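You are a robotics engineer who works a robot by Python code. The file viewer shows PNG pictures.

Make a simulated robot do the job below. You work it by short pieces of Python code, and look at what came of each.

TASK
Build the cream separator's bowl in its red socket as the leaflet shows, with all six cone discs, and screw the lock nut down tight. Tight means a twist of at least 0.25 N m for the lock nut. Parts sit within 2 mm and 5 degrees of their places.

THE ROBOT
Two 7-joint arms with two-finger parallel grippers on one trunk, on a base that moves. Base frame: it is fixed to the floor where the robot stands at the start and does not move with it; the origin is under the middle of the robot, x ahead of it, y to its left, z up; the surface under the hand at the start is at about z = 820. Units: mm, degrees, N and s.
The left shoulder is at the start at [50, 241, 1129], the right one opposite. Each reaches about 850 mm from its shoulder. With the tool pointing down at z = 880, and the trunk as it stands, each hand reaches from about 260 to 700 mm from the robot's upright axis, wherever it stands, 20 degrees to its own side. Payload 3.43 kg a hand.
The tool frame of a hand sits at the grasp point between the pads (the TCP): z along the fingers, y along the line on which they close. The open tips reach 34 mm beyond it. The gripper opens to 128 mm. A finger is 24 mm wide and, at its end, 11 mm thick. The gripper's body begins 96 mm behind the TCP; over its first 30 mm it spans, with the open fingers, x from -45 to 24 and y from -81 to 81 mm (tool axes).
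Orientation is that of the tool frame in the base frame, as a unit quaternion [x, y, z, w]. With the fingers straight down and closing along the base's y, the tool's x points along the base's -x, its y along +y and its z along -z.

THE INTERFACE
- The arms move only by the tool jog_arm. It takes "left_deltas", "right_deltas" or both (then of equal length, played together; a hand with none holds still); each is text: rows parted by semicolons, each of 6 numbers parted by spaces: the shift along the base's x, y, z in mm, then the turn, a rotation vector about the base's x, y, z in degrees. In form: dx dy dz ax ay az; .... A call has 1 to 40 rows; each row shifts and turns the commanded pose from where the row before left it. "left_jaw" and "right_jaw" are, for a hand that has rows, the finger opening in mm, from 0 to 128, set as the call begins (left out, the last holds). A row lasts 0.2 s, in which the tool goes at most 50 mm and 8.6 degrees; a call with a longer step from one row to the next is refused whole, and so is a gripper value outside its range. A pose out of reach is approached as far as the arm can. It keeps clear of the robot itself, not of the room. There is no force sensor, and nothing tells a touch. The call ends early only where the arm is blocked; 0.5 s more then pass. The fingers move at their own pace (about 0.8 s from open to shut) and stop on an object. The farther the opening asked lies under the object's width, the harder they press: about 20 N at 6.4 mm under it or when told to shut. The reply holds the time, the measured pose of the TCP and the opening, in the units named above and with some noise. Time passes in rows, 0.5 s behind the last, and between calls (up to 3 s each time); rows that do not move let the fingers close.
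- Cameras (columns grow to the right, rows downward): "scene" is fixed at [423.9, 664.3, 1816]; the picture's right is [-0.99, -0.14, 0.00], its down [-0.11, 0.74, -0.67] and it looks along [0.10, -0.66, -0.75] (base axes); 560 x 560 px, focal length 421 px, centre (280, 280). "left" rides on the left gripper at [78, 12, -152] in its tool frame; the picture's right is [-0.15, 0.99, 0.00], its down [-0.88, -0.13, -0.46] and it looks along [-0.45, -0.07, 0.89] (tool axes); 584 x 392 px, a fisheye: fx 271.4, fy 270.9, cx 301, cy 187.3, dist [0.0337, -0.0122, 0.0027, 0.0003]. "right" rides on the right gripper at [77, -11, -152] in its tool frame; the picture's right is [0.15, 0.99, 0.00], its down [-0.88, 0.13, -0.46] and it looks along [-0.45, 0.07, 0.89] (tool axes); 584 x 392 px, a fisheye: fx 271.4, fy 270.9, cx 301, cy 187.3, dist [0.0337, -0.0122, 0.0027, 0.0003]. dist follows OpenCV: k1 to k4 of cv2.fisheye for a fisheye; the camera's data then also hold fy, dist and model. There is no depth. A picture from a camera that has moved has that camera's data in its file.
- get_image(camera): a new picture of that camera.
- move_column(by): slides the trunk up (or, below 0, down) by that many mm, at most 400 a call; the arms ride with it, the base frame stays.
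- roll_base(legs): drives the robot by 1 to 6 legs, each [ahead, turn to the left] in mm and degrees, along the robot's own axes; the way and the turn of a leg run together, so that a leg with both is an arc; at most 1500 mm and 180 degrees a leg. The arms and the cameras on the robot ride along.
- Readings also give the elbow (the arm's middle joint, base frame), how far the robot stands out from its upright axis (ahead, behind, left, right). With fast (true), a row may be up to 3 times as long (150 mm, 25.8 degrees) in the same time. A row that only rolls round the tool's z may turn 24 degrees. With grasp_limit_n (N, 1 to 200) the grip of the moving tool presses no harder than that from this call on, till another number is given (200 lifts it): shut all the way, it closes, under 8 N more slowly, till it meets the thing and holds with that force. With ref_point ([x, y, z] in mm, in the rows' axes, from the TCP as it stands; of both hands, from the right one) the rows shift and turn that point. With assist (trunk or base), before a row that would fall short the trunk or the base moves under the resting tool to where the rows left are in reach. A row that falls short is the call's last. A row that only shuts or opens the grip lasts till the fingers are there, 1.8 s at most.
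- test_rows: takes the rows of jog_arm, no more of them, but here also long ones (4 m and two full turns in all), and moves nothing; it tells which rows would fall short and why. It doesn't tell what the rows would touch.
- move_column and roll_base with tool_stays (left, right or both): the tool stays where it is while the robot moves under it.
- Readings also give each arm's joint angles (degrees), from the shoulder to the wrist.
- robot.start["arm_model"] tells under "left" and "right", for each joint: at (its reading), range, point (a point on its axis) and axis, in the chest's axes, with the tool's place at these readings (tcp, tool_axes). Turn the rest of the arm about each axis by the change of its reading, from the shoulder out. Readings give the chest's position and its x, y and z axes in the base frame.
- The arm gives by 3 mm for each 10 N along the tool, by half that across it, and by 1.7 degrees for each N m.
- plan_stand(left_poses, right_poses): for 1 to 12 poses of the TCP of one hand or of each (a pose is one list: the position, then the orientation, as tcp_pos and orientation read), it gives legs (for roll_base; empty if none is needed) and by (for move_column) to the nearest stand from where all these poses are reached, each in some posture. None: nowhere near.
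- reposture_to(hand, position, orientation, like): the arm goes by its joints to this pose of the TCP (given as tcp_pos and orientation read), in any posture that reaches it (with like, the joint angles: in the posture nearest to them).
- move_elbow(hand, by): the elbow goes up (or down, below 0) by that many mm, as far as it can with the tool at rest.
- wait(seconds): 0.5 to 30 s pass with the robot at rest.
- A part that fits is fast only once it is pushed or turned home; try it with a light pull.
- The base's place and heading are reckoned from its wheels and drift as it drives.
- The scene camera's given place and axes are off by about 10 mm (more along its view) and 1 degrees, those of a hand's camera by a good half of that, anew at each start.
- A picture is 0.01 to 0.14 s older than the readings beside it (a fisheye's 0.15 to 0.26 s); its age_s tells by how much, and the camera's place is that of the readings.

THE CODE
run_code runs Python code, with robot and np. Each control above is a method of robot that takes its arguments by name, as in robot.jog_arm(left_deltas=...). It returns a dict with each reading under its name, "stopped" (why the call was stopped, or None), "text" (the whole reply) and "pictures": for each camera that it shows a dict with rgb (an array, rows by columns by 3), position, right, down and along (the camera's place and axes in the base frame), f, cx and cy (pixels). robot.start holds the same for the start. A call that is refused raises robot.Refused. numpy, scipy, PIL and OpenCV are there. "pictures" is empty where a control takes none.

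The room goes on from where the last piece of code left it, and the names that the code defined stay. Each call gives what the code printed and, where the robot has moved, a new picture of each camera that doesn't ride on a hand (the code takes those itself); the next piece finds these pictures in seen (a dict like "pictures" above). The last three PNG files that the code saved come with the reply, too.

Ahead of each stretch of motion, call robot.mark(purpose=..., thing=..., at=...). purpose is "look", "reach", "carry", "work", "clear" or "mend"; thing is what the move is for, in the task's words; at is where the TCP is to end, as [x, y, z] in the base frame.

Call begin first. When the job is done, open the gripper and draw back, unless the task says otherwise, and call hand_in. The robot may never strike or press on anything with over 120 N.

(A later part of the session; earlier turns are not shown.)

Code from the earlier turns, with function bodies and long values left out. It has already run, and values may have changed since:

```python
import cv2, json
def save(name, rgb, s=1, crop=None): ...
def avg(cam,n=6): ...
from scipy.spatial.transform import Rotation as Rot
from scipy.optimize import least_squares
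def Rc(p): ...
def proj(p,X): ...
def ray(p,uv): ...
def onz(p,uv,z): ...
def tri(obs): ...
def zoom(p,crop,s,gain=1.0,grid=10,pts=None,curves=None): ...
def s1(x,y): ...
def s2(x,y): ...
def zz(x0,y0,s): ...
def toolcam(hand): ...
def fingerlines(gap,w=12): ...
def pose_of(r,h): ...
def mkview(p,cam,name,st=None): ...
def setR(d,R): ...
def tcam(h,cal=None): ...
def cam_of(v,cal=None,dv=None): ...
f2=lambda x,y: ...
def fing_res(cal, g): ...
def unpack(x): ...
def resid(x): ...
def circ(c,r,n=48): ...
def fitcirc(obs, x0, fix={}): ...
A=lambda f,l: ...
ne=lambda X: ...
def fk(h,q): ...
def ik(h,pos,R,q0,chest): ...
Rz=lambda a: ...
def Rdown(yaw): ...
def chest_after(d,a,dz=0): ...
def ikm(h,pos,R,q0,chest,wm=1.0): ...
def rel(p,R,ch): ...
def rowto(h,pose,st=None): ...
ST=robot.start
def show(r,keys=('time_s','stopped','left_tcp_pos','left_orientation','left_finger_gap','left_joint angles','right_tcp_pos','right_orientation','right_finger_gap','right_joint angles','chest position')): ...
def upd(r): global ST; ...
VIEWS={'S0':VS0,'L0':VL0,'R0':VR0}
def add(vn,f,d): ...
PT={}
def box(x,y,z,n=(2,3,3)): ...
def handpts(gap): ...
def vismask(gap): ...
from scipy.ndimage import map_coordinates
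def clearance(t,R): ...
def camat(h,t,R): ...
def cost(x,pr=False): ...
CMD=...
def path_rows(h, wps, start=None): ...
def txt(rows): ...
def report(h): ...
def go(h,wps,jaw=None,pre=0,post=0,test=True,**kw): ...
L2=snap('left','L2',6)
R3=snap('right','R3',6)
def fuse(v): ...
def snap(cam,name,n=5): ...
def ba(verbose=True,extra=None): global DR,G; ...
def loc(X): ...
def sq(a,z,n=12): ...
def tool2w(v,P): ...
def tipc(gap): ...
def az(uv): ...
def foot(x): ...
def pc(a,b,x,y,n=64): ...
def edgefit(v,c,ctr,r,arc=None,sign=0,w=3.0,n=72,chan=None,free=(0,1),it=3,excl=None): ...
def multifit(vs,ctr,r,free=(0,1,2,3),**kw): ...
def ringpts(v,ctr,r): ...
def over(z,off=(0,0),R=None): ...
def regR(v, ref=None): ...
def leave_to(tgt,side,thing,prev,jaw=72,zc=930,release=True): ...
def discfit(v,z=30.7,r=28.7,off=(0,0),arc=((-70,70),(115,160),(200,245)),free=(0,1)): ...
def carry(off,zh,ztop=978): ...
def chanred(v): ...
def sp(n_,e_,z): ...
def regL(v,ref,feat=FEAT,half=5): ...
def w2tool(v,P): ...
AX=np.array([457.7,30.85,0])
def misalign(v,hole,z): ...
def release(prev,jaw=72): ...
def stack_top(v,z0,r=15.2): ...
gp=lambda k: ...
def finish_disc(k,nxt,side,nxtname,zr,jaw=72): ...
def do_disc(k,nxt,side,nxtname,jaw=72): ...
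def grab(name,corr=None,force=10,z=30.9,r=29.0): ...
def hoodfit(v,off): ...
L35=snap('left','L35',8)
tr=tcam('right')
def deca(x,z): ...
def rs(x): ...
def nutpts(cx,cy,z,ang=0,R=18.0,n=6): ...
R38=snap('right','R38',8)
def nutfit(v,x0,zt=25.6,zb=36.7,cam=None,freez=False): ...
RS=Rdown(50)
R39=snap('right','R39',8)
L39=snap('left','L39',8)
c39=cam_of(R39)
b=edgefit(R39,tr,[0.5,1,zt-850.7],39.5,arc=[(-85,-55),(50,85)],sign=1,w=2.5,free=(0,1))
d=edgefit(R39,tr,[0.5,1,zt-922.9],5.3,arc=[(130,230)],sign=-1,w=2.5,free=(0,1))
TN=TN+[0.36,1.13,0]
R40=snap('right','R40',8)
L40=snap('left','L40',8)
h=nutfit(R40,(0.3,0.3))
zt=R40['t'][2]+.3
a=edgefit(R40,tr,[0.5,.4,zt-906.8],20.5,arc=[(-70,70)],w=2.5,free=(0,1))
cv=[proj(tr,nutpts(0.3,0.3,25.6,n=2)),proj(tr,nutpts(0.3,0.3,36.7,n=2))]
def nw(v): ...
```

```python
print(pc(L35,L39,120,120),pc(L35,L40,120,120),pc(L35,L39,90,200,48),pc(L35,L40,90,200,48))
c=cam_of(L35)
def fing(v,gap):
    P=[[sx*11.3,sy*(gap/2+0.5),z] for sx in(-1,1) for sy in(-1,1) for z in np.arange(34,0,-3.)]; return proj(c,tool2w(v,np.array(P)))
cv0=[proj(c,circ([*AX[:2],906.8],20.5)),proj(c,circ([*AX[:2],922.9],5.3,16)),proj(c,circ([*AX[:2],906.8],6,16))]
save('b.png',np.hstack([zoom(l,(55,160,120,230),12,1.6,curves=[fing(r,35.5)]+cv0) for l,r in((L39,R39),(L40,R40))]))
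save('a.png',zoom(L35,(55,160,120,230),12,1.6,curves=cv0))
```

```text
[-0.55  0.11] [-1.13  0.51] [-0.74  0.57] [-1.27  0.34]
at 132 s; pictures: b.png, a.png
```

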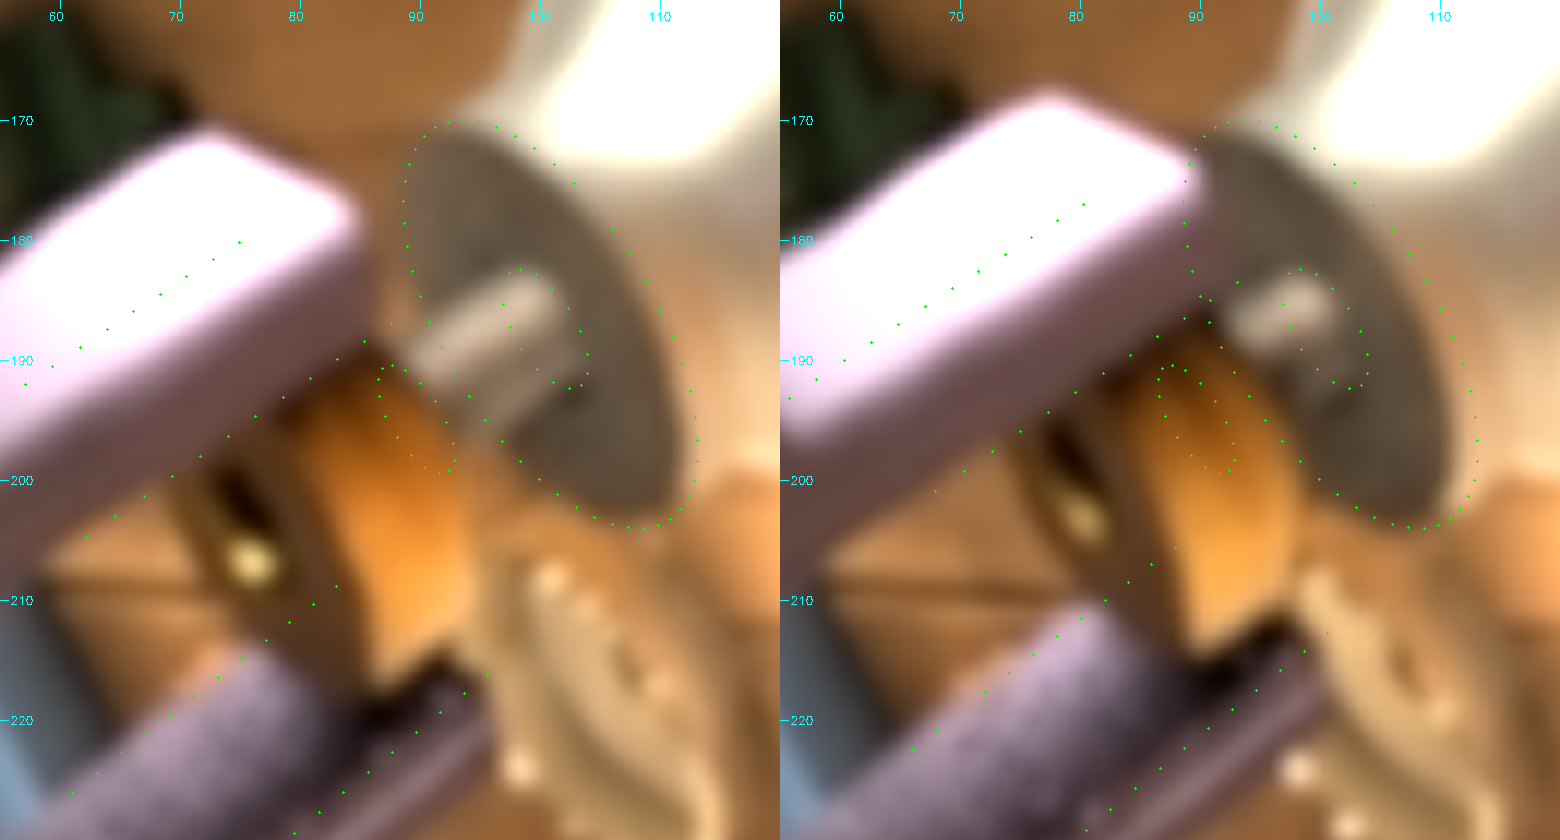

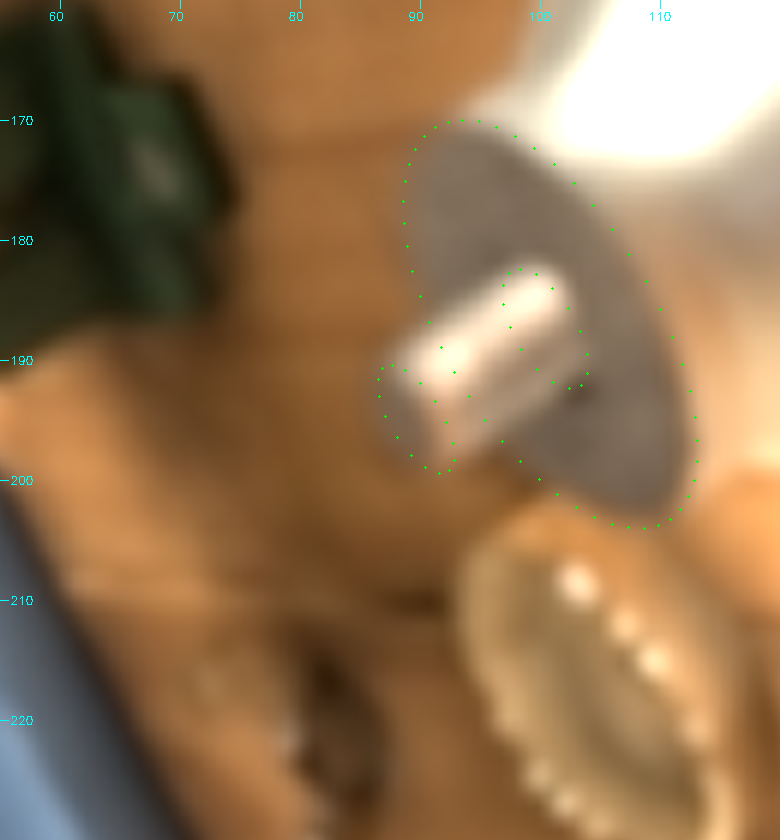

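```python
def outline(v,pose,z0=25.6,R=17.8,sides=range(10),w=2.5):
    # edge points of the nut's top face; pose: x,y,z,tilt about y,tilt about x,turn
    I=v['frgb']; out=[]
    def P3(pose,k,u):
        a=np.radians(36*np.array([k,k+1])); V=np.c_[R*np.cos(a),R*np.sin(a),[-5.5,-5.5]]; p=V[0]+np.outer(u,V[1]-V[0])
        return p@Rot.from_euler('zyx',[pose[5],pose[3],pose[4]],degrees=True).as_matrix().T+[pose[0],pose[1],pose[2]]
    u=np.linspace(.2,.8,5); res=[]
    for k in sides:
        uv=proj(tr,P3(pose,k,u)); t=uv[-1]-uv[0]; t/=np.linalg.norm(t); N=np.array([t[1],-t[0]]); N*=np.sign(N@(uv[2]-proj(tr,[pose[0],pose[1],pose[2]-5.5])[0]))
        s=np.arange(-w-.5,w+.51,.125); Q=uv[:,None]+N*s[None,:,None]
        J=np.stack([map_coordinates(I[...,j],[Q[...,1],Q[...,0]],order=3) for j in range(3)],-1).mean(0); J=np.log(J+20)
        g=np.linalg.norm(J[8:]-J[:-8],axis=1); res.append((k,round(float(s[4:-4][g.argmax()]),2),round(float(g.max()),2)))
    return res
for v in (R38,R39,R40): print(v['name'],outline(v,[.3,.3,31.1,0,0,0],sides=(0,9,1,8,4,5,3,6)))
d=edgefit(R40,tr,[0.3,.2,33.9],5.3,arc=[(110,250)],sign=-1,w=2.,free=(0,1)); print('tip',d[:3])
save('b.png',np.hstack([zoom(v,(282,153,310,182),26,3.0,curves=[proj(tr,circ([x,y,z],5.3,24))]) for v,x,y,z in((R39,-.7,.7,40.6),(R40,.3,.1,33.9))]))
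```

```text
R38 [(0, 1.75, 0.86), (9, 2.5, 0.09), (1, 2.5, 0.29), (8, 0.88, 0.38), (4, -0.88, 0.2), (5, -0.38, 0.12), (3, -0.75, 0.33), (6, 2.5, 0.25)]
R39 [(0, -0.75, 0.51), (9, -1.0, 0.15), (1, -1.12, 1.2), (8, 2.5, 0.29), (4, -0.5, 1.4), (5, -0.38, 1.54), (3, -0.62, 1.56), (6, -0.25, 1.59)]
R40 [(0, 1.5, 0.18), (9, 1.25, 0.58), (1, 1.88, 1.15), (8, 1.0, 0.74), (4, -0.25, 1.48), (5, 0.0, 1.6), (3, -0.5, 1.65), (6, -0.25, 1.52)]
tip (array([ 0.64,  0.25, 33.9 ,  5.3 ]), np.float64(0.2441178963151118), np.int64(29))
at 132 s; pictures: b.png
```

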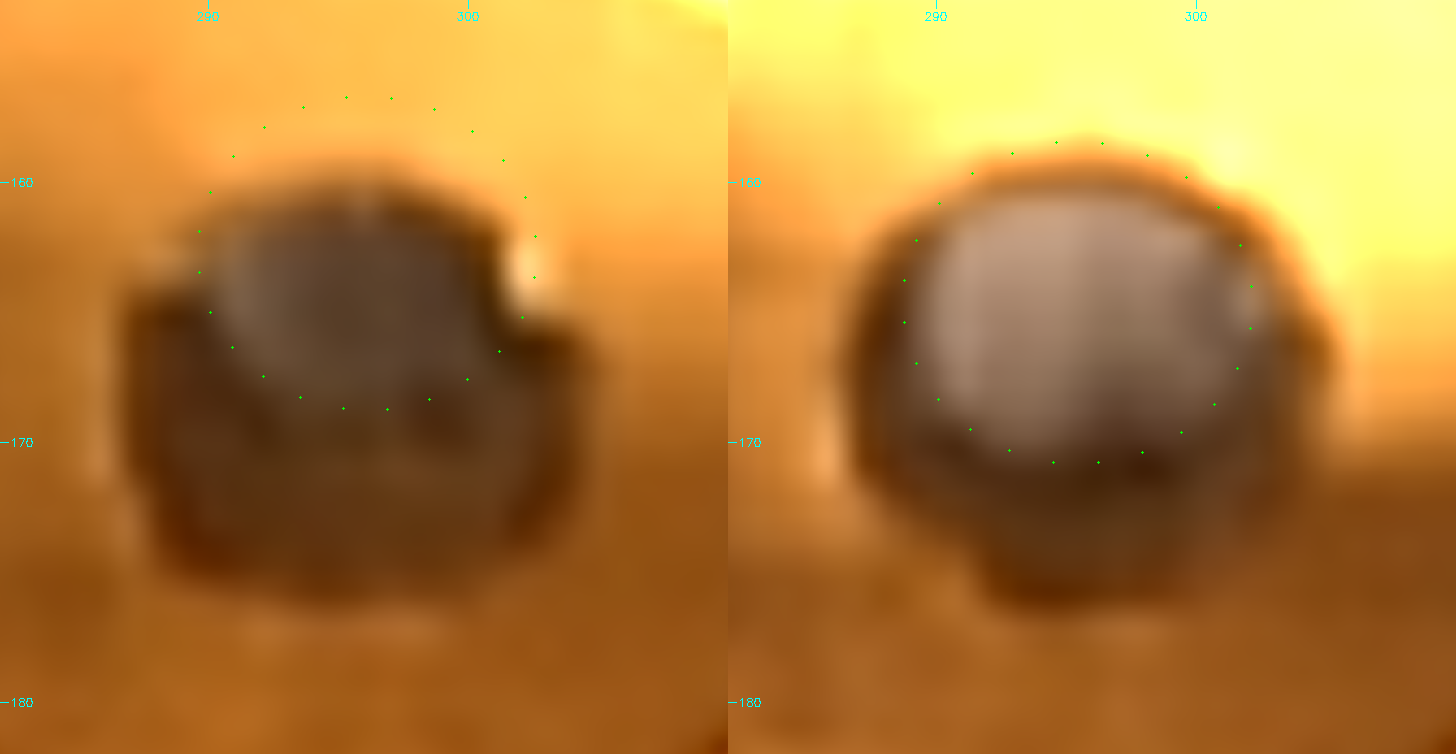

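```python
robot.mark(purpose='mend',thing='lock nut (let it settle square on the thread)',at=CMD['right'][0].tolist())
go('right',[],jaw=41,post=3)
R41=snap('right','R41',8); L41=snap('left','L41',8); print(R41['t'])
print(outline(R41,[.3,.3,31.1,0,0,0],sides=(0,9,1,8,4,5,3,6))); print(nutfit(R41,(.3,.3))[:3])
cv=[proj(tr,nutpts(0.3,0.3,25.6,n=2)),proj(tr,nutpts(0.3,0.3,36.7,n=2))]
save('a.png',np.hstack([zoom(v,(265,130,327,194),11,1.5,curves=cv) for v in(R40,R41)]))
save('b.png',np.hstack([zoom(l,(55,165,120,230),11,1.6) for l in(L40,L41)]))
```

```text
t=133.3 right tcp [458.2  30.2 956.6] err [ 0.64 -0.38  0.1 ] rot [ 0.21  0.1  -0.1 ] gap 41.5 q [96, -14, -84, 78, -85, 96, -155] chestz 1127.7 stopped None
[457.82  30.39 956.55]
[(0, -1.25, 0.53), (9, -2.25, 0.21), (1, -0.75, 1.16), (8, 1.25, 0.13), (4, -0.38, 1.46), (5, -0.88, 1.59), (3, 0.12, 1.53), (6, -1.38, 1.57)]
(array([ 0.17,  1.15, 26.6 ,  6.9 ]), np.float64(0.16139768806480992), np.int64(70))
at 133 s; pictures: scene, a.png, b.png
```

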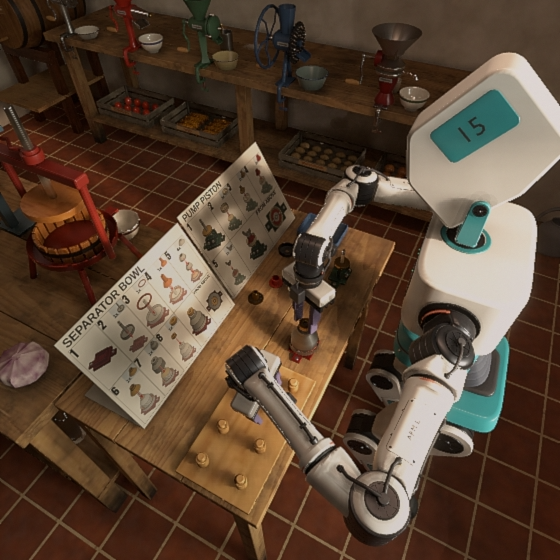

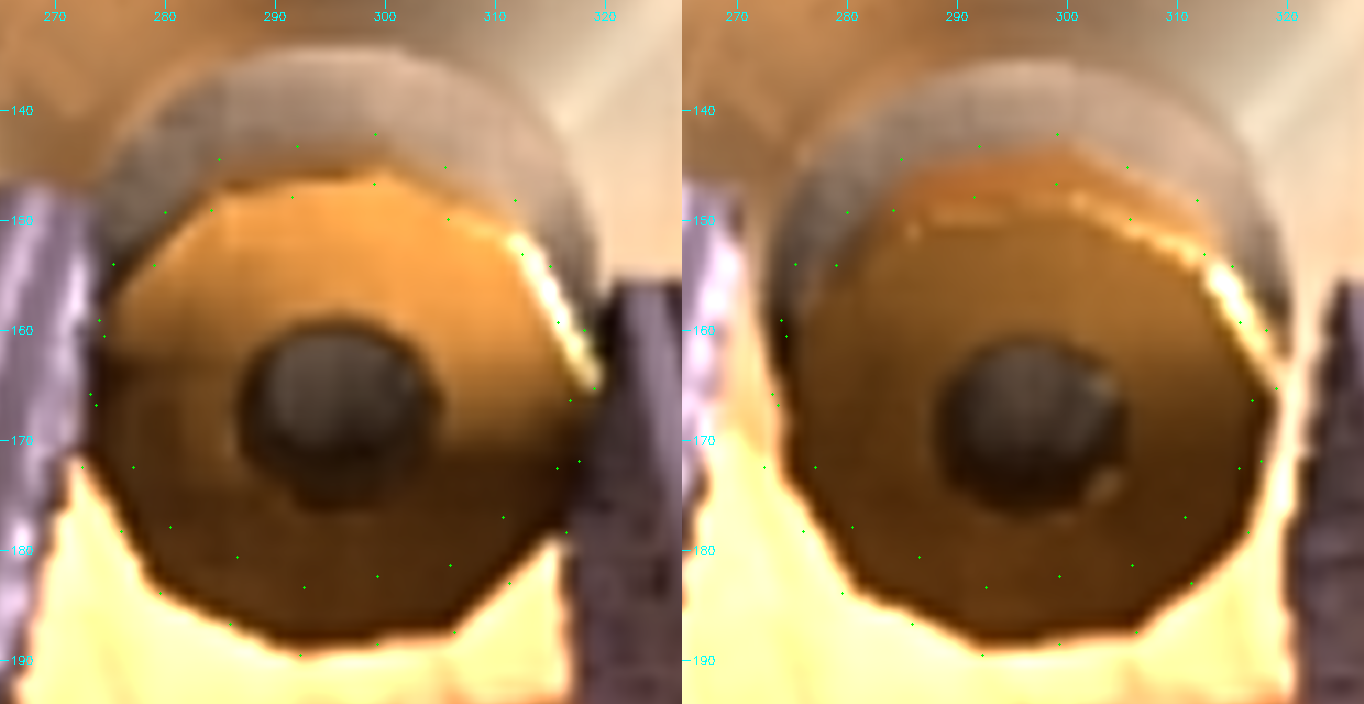

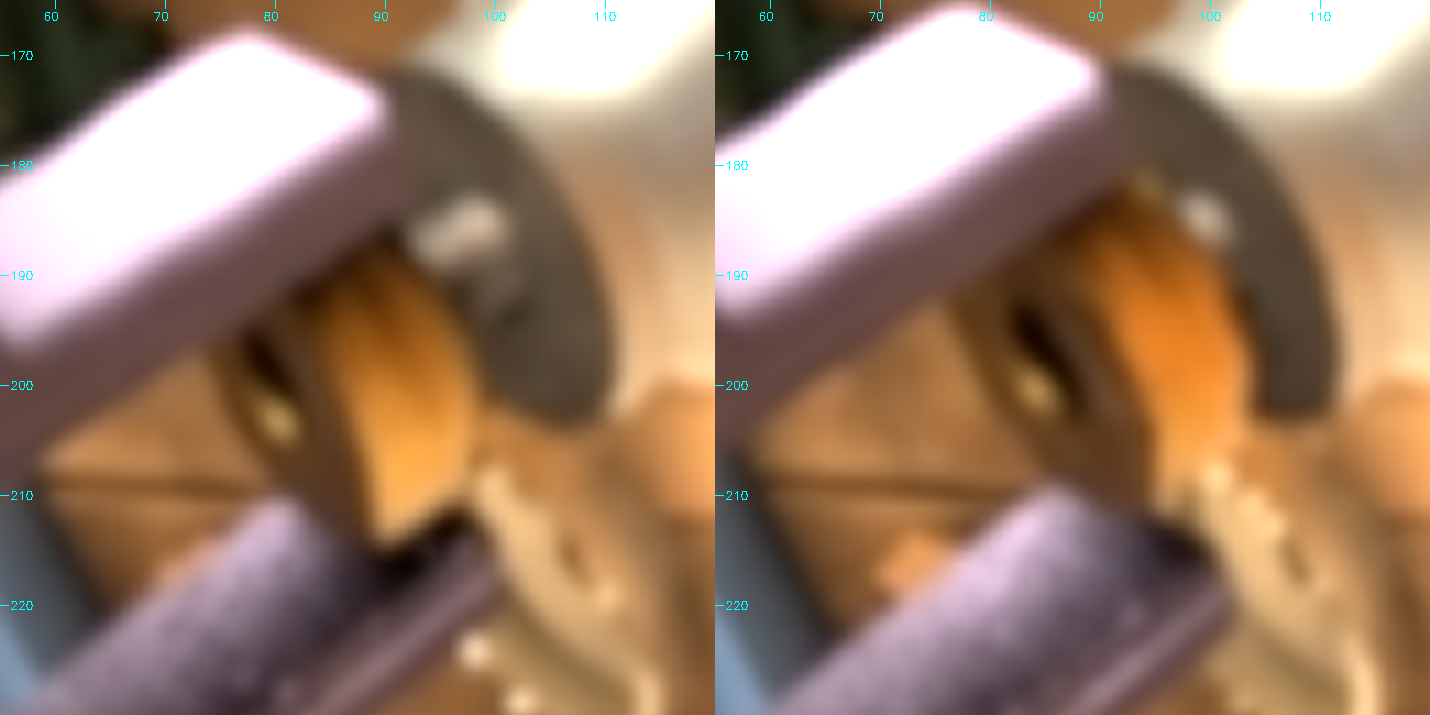

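```python
def regLobs(v,ref=None):
    ref=L35; c0=cam_of(ref)
    spots=[((173,152),826),((159,129),826),((183,160),822),((104,209),840),((122,252),845),((97,250),830),((42,203),850),((38,152),830),((68,174),828),((150,213),820)]
    P=[];U=[]; a=ref['frgb'].mean(2).astype(np.float32); b=v['frgb'].mean(2).astype(np.float32)
    for (u,w),z in spots:
        n=8; T=cv2.resize(a[w-n:w+n+1,u-n:u+n+1],None,fx=8,fy=8,interpolation=cv2.INTER_CUBIC); S=cv2.resize(b[w-n-3:w+n+4,u-n-3:u+n+4],None,fx=8,fy=8,interpolation=cv2.INTER_CUBIC)
        m=cv2.matchTemplate(S,T,cv2.TM_CCOEFF_NORMED); _,mx,_,l=cv2.minMaxLoc(m)
        if mx>0.88: P.append(onz(c0,(u,w),z)[0]); U.append([u+l[0]/8-3,w+l[1]/8-3])
    P=np.array(P);U=np.array(U)
    s=least_squares(lambda d:np.r_[(proj(cam_of(ref,dv=d),P)-U).ravel()/.2,d/[1,1,1,.2,.2,.2]],np.zeros(6),loss='soft_l1')
    v['t'],v['Rt'],v['dv']=ref['t'],ref['Rt'],s.x; return cam_of(v)
c39l,c41l=regLobs(L39),regLobs(L41); print(L39['dv'],L41['dv'])
def nutedge(v,c,z0,xy=None):
    # the nut's upper and lower near edges, seen from the left
    xy=AX[:2] if xy is None else xy
    a=edgefit(v,c,[*xy,z0+11],17.5,arc=[(35,100)],w=3,free=(2,)); b=edgefit(v,c,[*xy,z0],17.5,arc=[(45,115)],w=3,free=(2,)); return a,b
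a,b=nutedge(L39,c39l,927,tool2w(R39,[.3,.3,31])[0,:2]); print('L39',a[:3],b[:3])
a2,b2=nutedge(L41,c41l,915.5); print('L41',a2[:3],b2[:3])
zt=956.6
print('hood top',edgefit(R41,tr,[-1,.7,zt-906.8],20.5,arc=[(-70,70)],w=2.5,free=(0,1))[:3])
print('tip',edgefit(R41,tr,[-.8,.7,zt-922.9],5.3,arc=[(110,250)],sign=-1,w=2.,free=(0,1))[:3])
zb=(a2[0][2]-11+b2[0][2])/2; print(zb); print('hole',nutfit(R41,(-1,1),zt=zt-zb-11)[:3])
save('b.png',np.hstack([zoom(L39,(55,165,120,230),11,1.6,curves=[a[3],b[3]]),zoom(L41,(55,165,120,230),11,1.6,curves=[a2[3],b2[3]])]))
```

```text
[-0.1   0.14 -0.39  0.15  0.1   0.07] [-0.43 -0.22 -0.58  0.14  0.06  0.08]
L39 (array([457.49,  29.72, 941.34,  17.5 ]), np.float64(0.12569133363431023), np.int64(14)) (array([457.49,  29.72, 928.24,  17.5 ]), np.float64(0.40337017452353274), np.int64(15))
L41 (array([457.7 ,  30.85, 929.27,  17.5 ]), np.float64(0.11471095434790612), np.int64(14)) (array([457.7 ,  30.85, 916.9 ,  17.5 ]), np.float64(0.2506129798180885), np.int64(15))
hood top (array([-0.83,  0.66, 49.8 , 20.5 ]), np.float64(0.1466221951899141), np.int64(23))
tip (array([ 0.34,  1.69, 33.7 ,  5.3 ]), np.float64(0.51839397185664), np.int64(25))
917.5819759367242
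hole (array([-0.86,  1.28, 29.02,  6.99]), np.float64(0.18600246843812734), np.int64(70))
at 133 s; pictures: b.png
```

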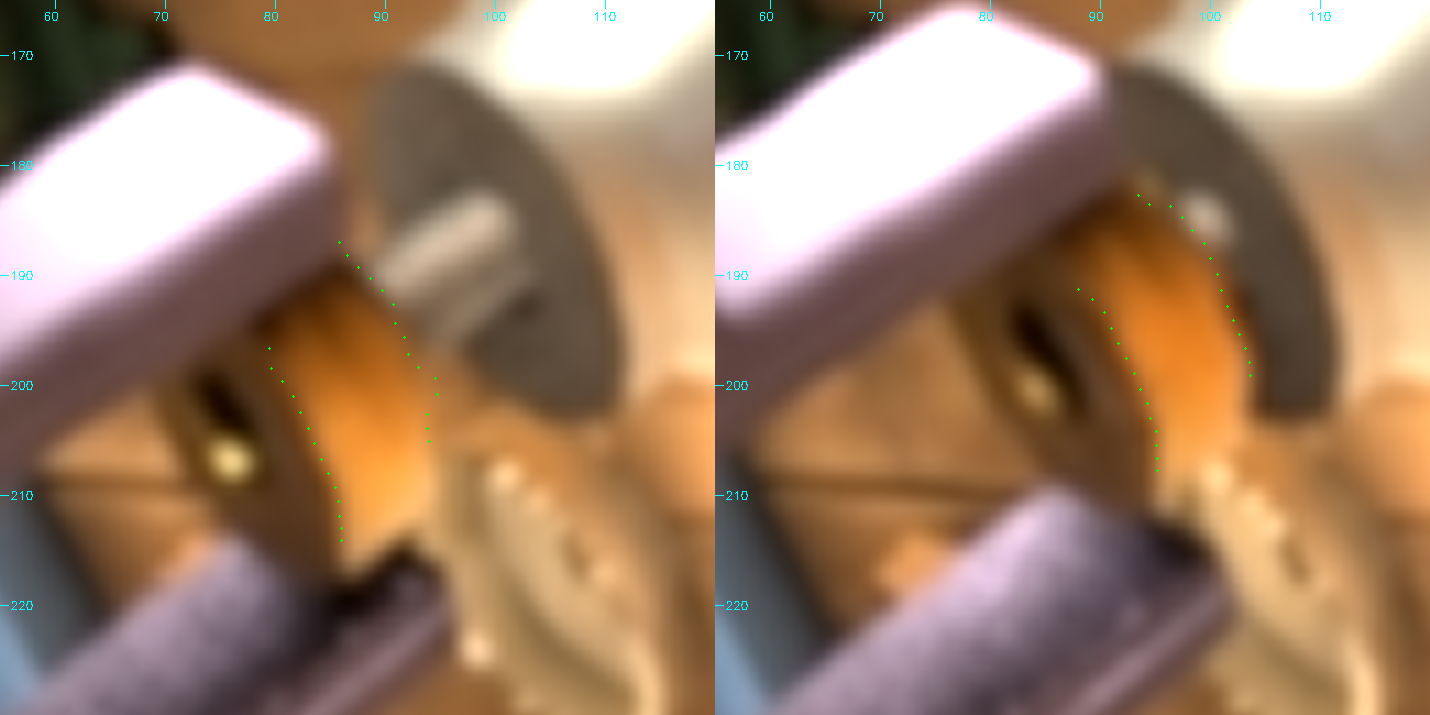

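```python
TN=TN+[0.05,1.0,0]; TN[2]=951.4
robot.mark(purpose='reach',thing='lock nut',at=TN.tolist())
go('right',[(TN,RS,3)],post=2)
def nutview(name,zb=None,show=True):
    v=snap('right',name,6); zt=ST['right_tcp_pos'][2]
    h=edgefit(v,tr,[0,.3,zt-906.8],20.5,arc=[(-60,60)],w=2.5,free=(0,1)); print('  hood top in tool',h[0][:2],round(h[1],2))
    return v
R42=nutview('R42'); print(nutfit(R42,(0,.3),zt=951.5-928.2)[:3])
cv=[proj(tr,nutpts(0.,0.3,23.3,n=2)),proj(tr,nutpts(0.,0.3,35.3,n=2))]
save('a.png',zoom(R42,(265,130,327,194),11,1.5,curves=cv))
```

```text
t=134.2 right tcp [458.3  33.7 951.3] err [ 0.69  2.12 -0.1 ] rot [ 0.31  0.15 -0.1 ] gap 41.5 q [96, -14, -84, 77, -86, 95, -155] chestz 1127.7 stopped None
  hood top in tool [ 0.79 -0.54] 0.14
(array([ 0.89, -0.17, 24.3 ,  7.02]), np.float64(0.2906161169190004), np.int64(69))
at 134 s; pictures: scene, a.png
```

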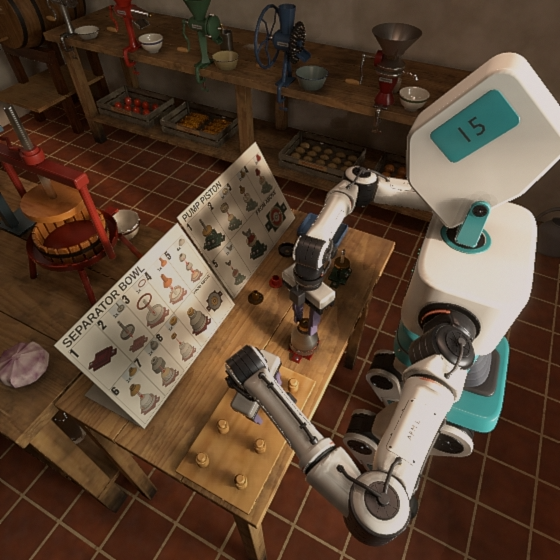

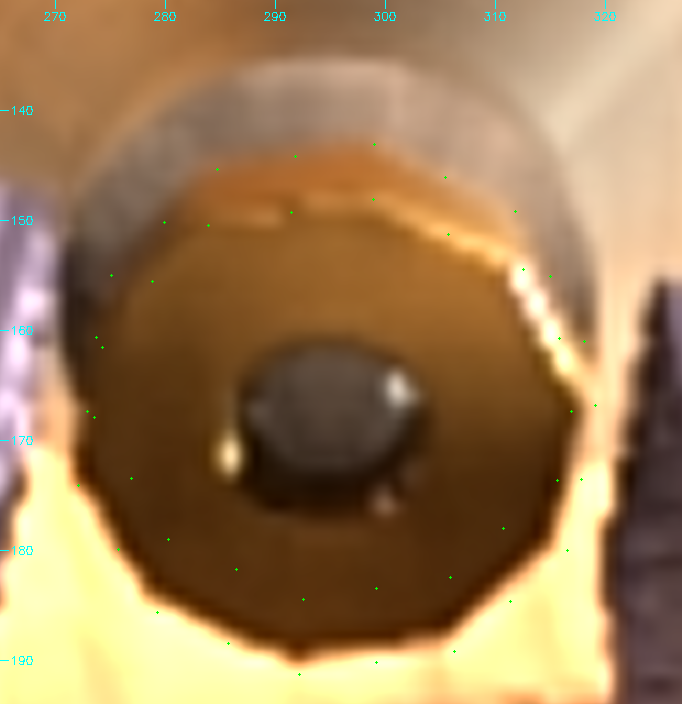

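```python
def roll(deg,dz=0.,jaw=None,step=20.,pre=0,post=2,shift=(0,0),**kw):
    n=int(np.ceil(abs(deg)/step)); w=np.ones(n+2) if n>=5 else np.ones(n)
    if n>=5:
        w=np.r_[0.35,0.75,np.ones(n-1),0.7,0.3]
        while abs(deg)/w.sum()>step: w=np.r_[w[:2],1,w[2:]]
    w=w/w.sum(); rows=np.zeros((len(w),6)); rows[:,0]=shift[0]*w; rows[:,1]=shift[1]*w; rows[:,2]=dz*w; rows[:,5]=deg*w
    rows=np.vstack([np.zeros((pre,6)),rows,np.zeros((post,6))])
    t=robot.test_rows(right_deltas=txt(rows))['text']
    if 'every row is in reach' not in t: raise RuntimeError(t)
    a=dict(right_deltas=txt(rows),**kw)
    if jaw is not None: a['right_jaw']=float(jaw)
    r=upd(robot.jog_arm(**a)); CMD['right']=(CMD['right'][0]+[shift[0],shift[1],dz],Rz(deg)@CMD['right'][1]); report('right')
    if r['stopped']: print(r['text'])
    return r
TN=TN+[-0.07,-0.45,0]
go('right',[(TN,RS,2)],jaw=0,post=4,grasp_limit_n=14)
R43=nutview('R43'); print(nutfit(R43,(0,.3),zt=951.5-928.2)[:3])
robot.mark(purpose='work',thing='lock nut (screw it down)',at=[AX[0],AX[1],942])
try: roll(-120,-1.2,step=16)
except robot.Refused as e: print('refused',e)
R44=nutview('R44'); L44=snap('left','L44',6); print(nutfit(R44,(0,.3),zt=23.3)[:3])
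save('a.png',np.hstack([zoom(v,(265,130,327,194),10,1.5,curves=cv) for v in (R43,R44)]))
c=regLobs(L44); save('b.png',zoom(L44,(55,165,120,230),11,1.6))
```

```text
t=136.4 right tcp [457.6  31.9 951.9] err [0.06 0.77 0.5 ] rot [ 0.31  0.15 -0.1 ] gap 35.4 q [96, -14, -84, 78, -86, 95, -155] chestz 1127.7 stopped None
  hood top in tool [ 0.15 -0.57] 0.13
(array([ 0.01, -0.33, 24.3 ,  6.72]), np.float64(0.4981464142116607), np.int64(72))
t=139.1 right tcp [457.4  31.9 951.5] err [-0.14  0.77  1.3 ] rot [-0.23 -0.12  0.36] gap 35.4 q [99, -14, -87, 77, -82, 93, -35] chestz 1127.7 stopped None
  hood top in tool [-0.55  0.24] 0.14
(array([ 0.42, -0.19, 24.3 ,  6.35]), np.float64(0.38590863193410296), np.int64(67))
at 139 s; pictures: scene, a.png, b.png
```

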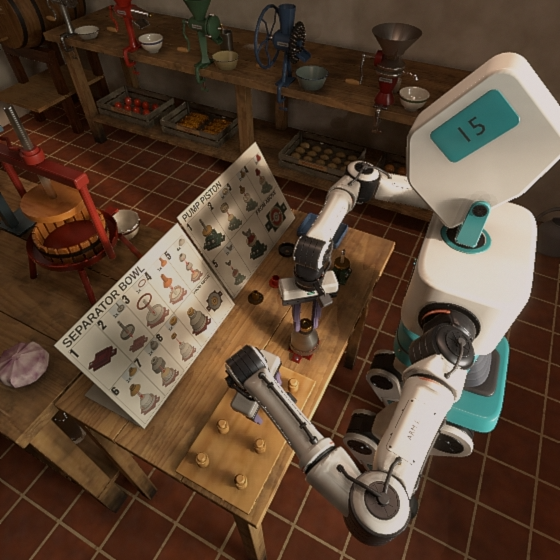

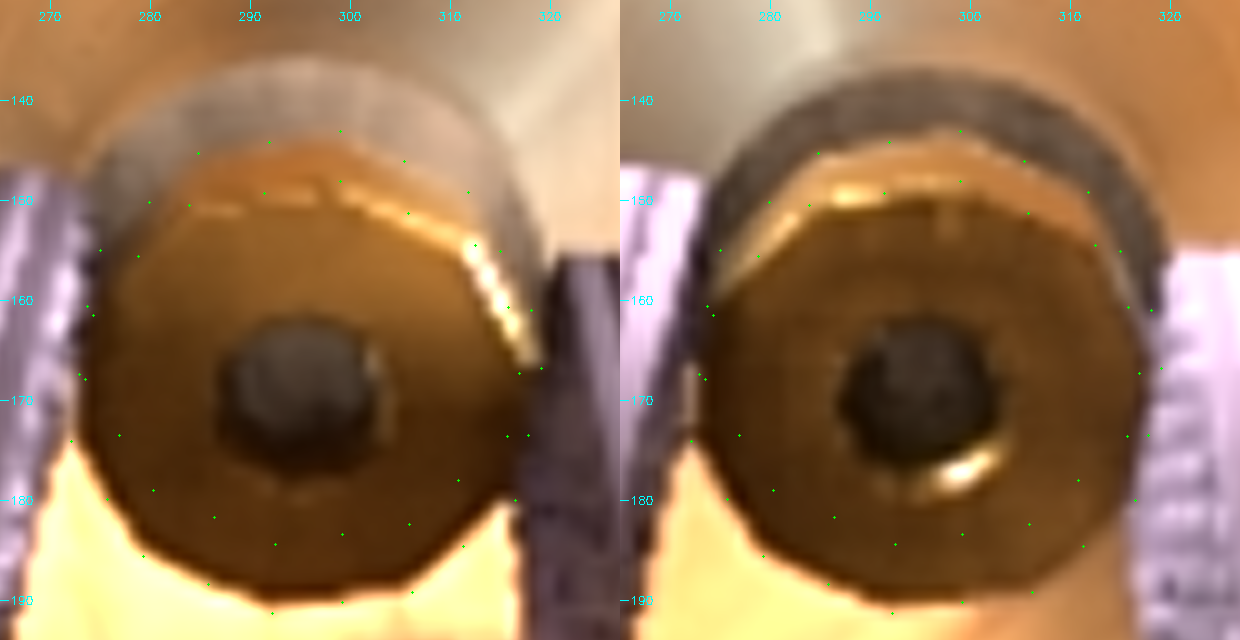

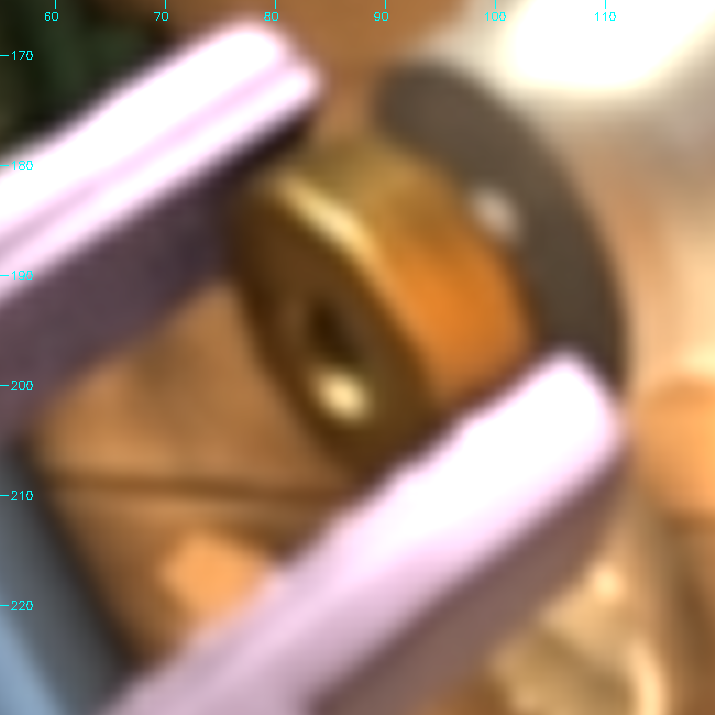

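```python
def nutz(name,z0,arc=((35,100),)):
    v=snap('left',name,6); c=regLobs(v); a=edgefit(v,c,[*AX[:2],z0+12.4],17.5,arc=list(arc),w=2.5,free=(2,)); print('  nut top z',a[0][2].round(2),round(a[1],2),a[2]); return v,a
a=edgefit(L44,cam_of(L44),[*AX[:2],929],17.5,arc=[(70,130)],w=2.5,free=(2,)); print(a[:3])
roll(-199,-0.6,step=22)
R45=nutview('R45'); L45,a=nutz('L45',915.5)
save('a.png',np.hstack([zoom(R45,(265,130,327,194),10,1.5,curves=cv),zoom(L45,(55,165,119,229),10,1.6,curves=[a[3]])]))
```

```text
(array([457.7 ,  30.85, 928.58,  17.5 ]), np.float64(0.1198711684686737), np.int64(13))
t=142.2 right tcp [458.   32.1 949.1] err [ 0.46  0.97 -0.5 ] rot [ 0.16 -0.16  0.13] gap 35.4 q [108, -14, -97, 78, -70, 82, 161] chestz 1127.7 stopped None
  hood top in tool [ 0.45 -0.15] 0.16
  nut top z 927.72 0.13 13
at 142 s; pictures: scene, a.png
```

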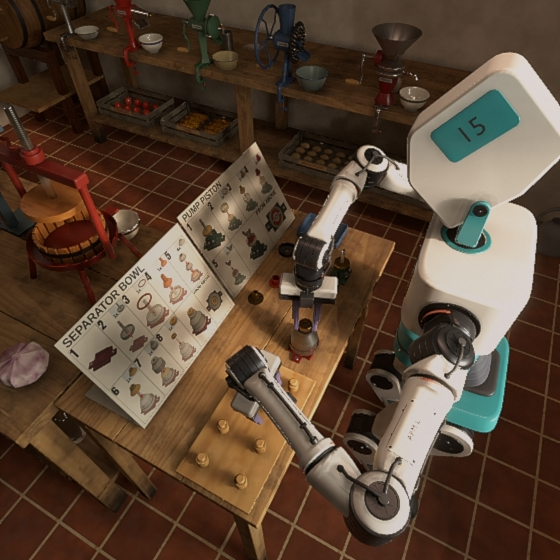

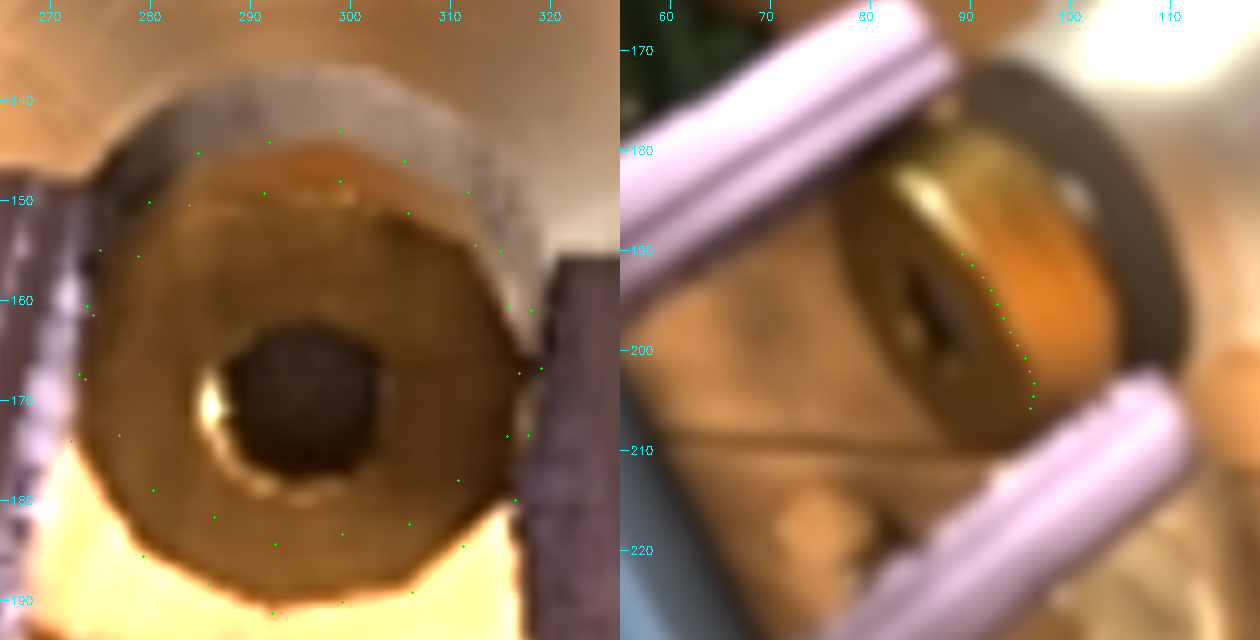

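```python
NZ=[927.72]; TOT=319
def stroke(k,deg=324,dz=-1.65):
    global TOT
    roll(324,0,jaw=45,step=23.5,pre=1,post=0)
    roll(-deg,dz*deg/324,jaw=0,step=22,pre=2,post=2); TOT+=deg
    v=nutview(f'Rs{k}'); l,a=nutz(f'Ls{k}',NZ[-1]-12.4+dz*deg/324); NZ.append(a[0][2])
    return np.hstack([zoom(v,(265,130,327,194),8,1.5,curves=cv),zoom(l,(55,165,119,229),8,1.6,curves=[a[3]])])
i1=stroke(2); save('a.png',i1)
assert 34<ST['right_finger_gap']<37 and 0.8<NZ[-2]-NZ[-1]<3
i2=stroke(3); save('a.png',np.vstack([i1,i2])); print(np.round(NZ,2))
```

```text
t=146.8 right tcp [458.4  31.6 949.5] err [ 0.86  0.47 -0.1 ] rot [ 0.15 -0.05  0.18] gap 44.8 q [96, -14, -85, 78, -85, 95, -160] chestz 1127.7 stopped None
t=152.4 right tcp [458.1  32.6 949.2] err [0.56 1.47 1.25] rot [ 0.16  0.   -0.03] gap 34.8 q [109, -14, -98, 78, -70, 82, 161] chestz 1127.4 stopped None
  hood top in tool [-0.26 -0.25] 0.22
  nut top z 926.29 0.11 13
t=156.8 right tcp [458.   33.3 949.2] err [0.46 2.17 1.25] rot [0.1  0.05 0.18] gap 45.1 q [96, -14, -85, 78, -85, 95, -160] chestz 1127.4 stopped None
t=162.2 right tcp [456.8  31.9 946.2] err [-0.74  0.77 -0.1 ] rot [ 0.08 -0.24  0.46] gap 33.5 q [108, -14, -97, 78, -71, 82, 162] chestz 1125.7 stopped None
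  hood top in tool [-0.35 -0.24] 0.12
  nut top z 924.62 0.12 12
[927.72 926.29 924.62]
at 162 s; pictures: scene, a.png
```

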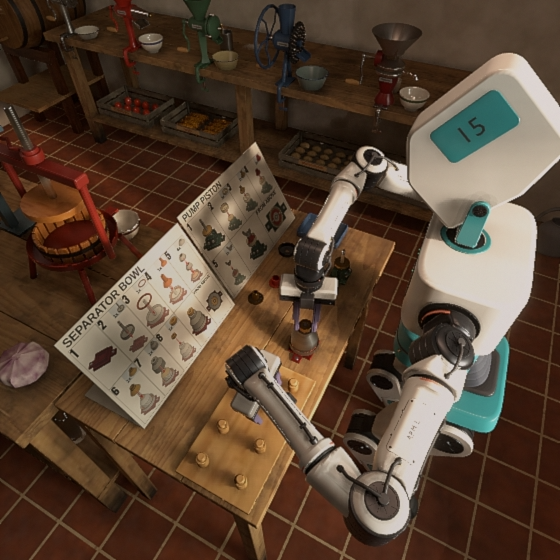

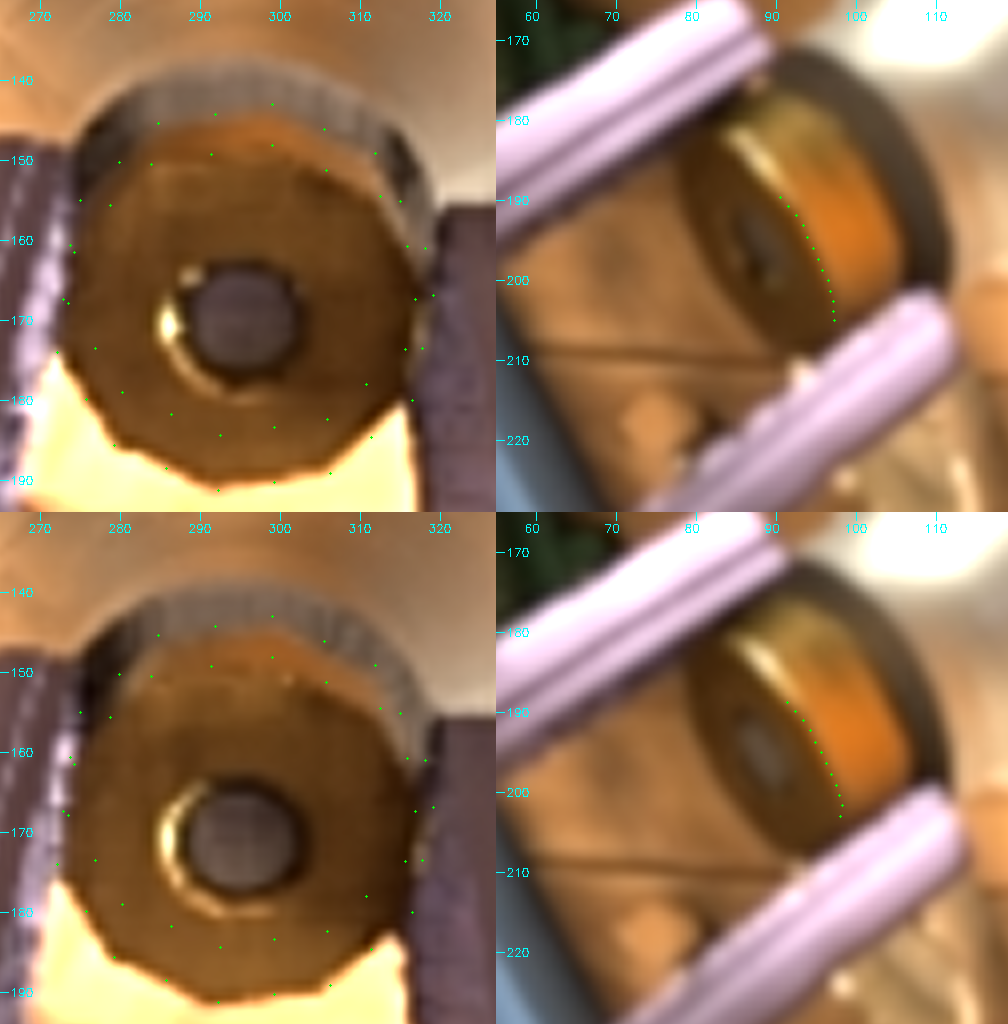

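```python
def stroke(k,deg=324,dz=-1.58,up=0.,shift=(0,0)):
    global TOT
    roll(324,up,jaw=45,step=23.5,pre=1,post=0,shift=shift)
    roll(-deg,dz*deg/324,jaw=0,step=22,pre=2,post=2); TOT+=deg
    v=nutview(f'Rs{k}'); l,a=nutz(f'Ls{k}',NZ[-1]-12.4+dz*deg/324); NZ.append(a[0][2])
    return np.hstack([zoom(v,(265,130,327,194),8,1.5,curves=cv),zoom(l,(55,165,119,229),8,1.6,curves=[a[3]])])
i1=stroke(4,up=1.5); save('a.png',i1)
assert 32<ST['right_finger_gap']<37 and 0.8<NZ[-2]-NZ[-1]<3
i2=stroke(5); save('a.png',np.vstack([i1,i2])); print(np.round(NZ,2))
```

```text
t=166.6 right tcp [458.6  33.3 948.1] err [1.06 2.17 0.3 ] rot [0.26 0.   0.44] gap 45.5 q [96, -14, -85, 78, -86, 95, -160] chestz 1125.7 stopped None
t=172.2 right tcp [458.2  32.2 946.1] err [ 0.66  1.07 -0.12] rot [ 0.24 -0.08  0.13] gap 33.0 q [108, -14, -97, 78, -71, 83, 162] chestz 1125.4 stopped None
  hood top in tool [-0.06 -0.21] 0.4
  nut top z 923.11 0.12 13
t=176.7 right tcp [458.1  32.5 946.3] err [0.56 1.37 0.08] rot [ 0.05 -0.1   0.69] gap 45.2 q [96, -14, -85, 78, -86, 95, -160] chestz 1125.4 stopped None
t=181.9 right tcp [456.7  32.6 945.9] err [-0.84  1.47  1.26] rot [ 0.08 -0.08  0.94] gap 34.3 q [108, -14, -97, 78, -71, 83, 161] chestz 1124.1 stopped None
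  hood top in tool [ 0.27 -0.19] 0.13
  nut top z 922.53 0.1 12
[927.72 926.29 924.62 923.11 922.53]
at 182 s; pictures: scene, a.png
```

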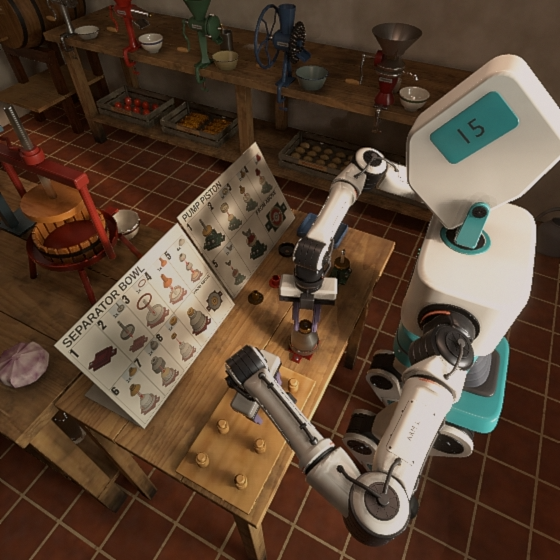

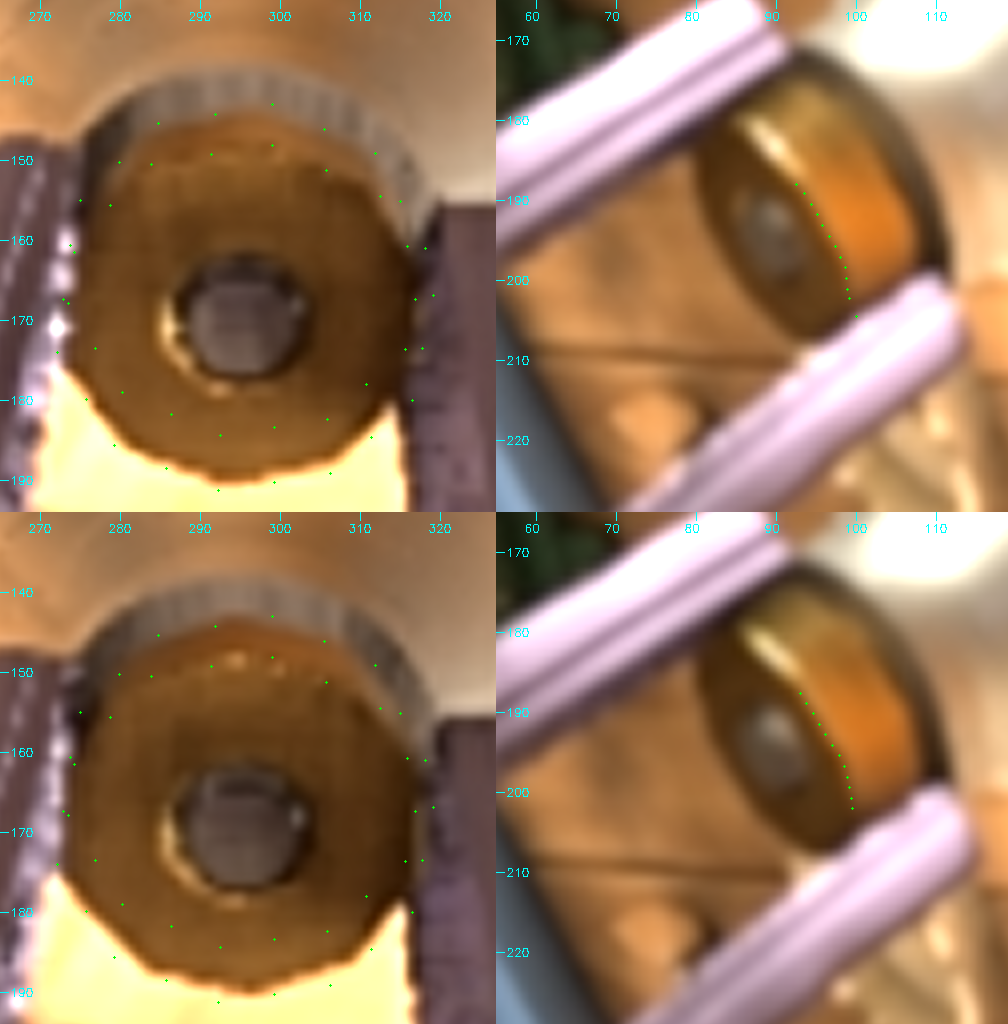

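```python
save('a.png',np.hstack([zoom(L2,(365,205,420,260),11,0.9),zoom(L2,(530,170,585,225),11,0.9),zoom(R3,(415,210,470,265),11,0.8)]))
l=VIEWS['Ls5']; c=cam_of(l)
cvs=[circ([*AX[:2],906.8],20.5),circ([*AX[:2],922.9],5.3,16)]
save('b.png',np.hstack([zoom(l,(70,162,120,212),14,1.8,curves=[proj(c,k) for k in cvs]),zoom(L35,(22,135,52,165),23.4,2.2)[:700]]))
save('c.png',VIEWS['Rs5']['rgb'],2)
```

```text
at 182 s; pictures: a.png, b.png, c.png
```

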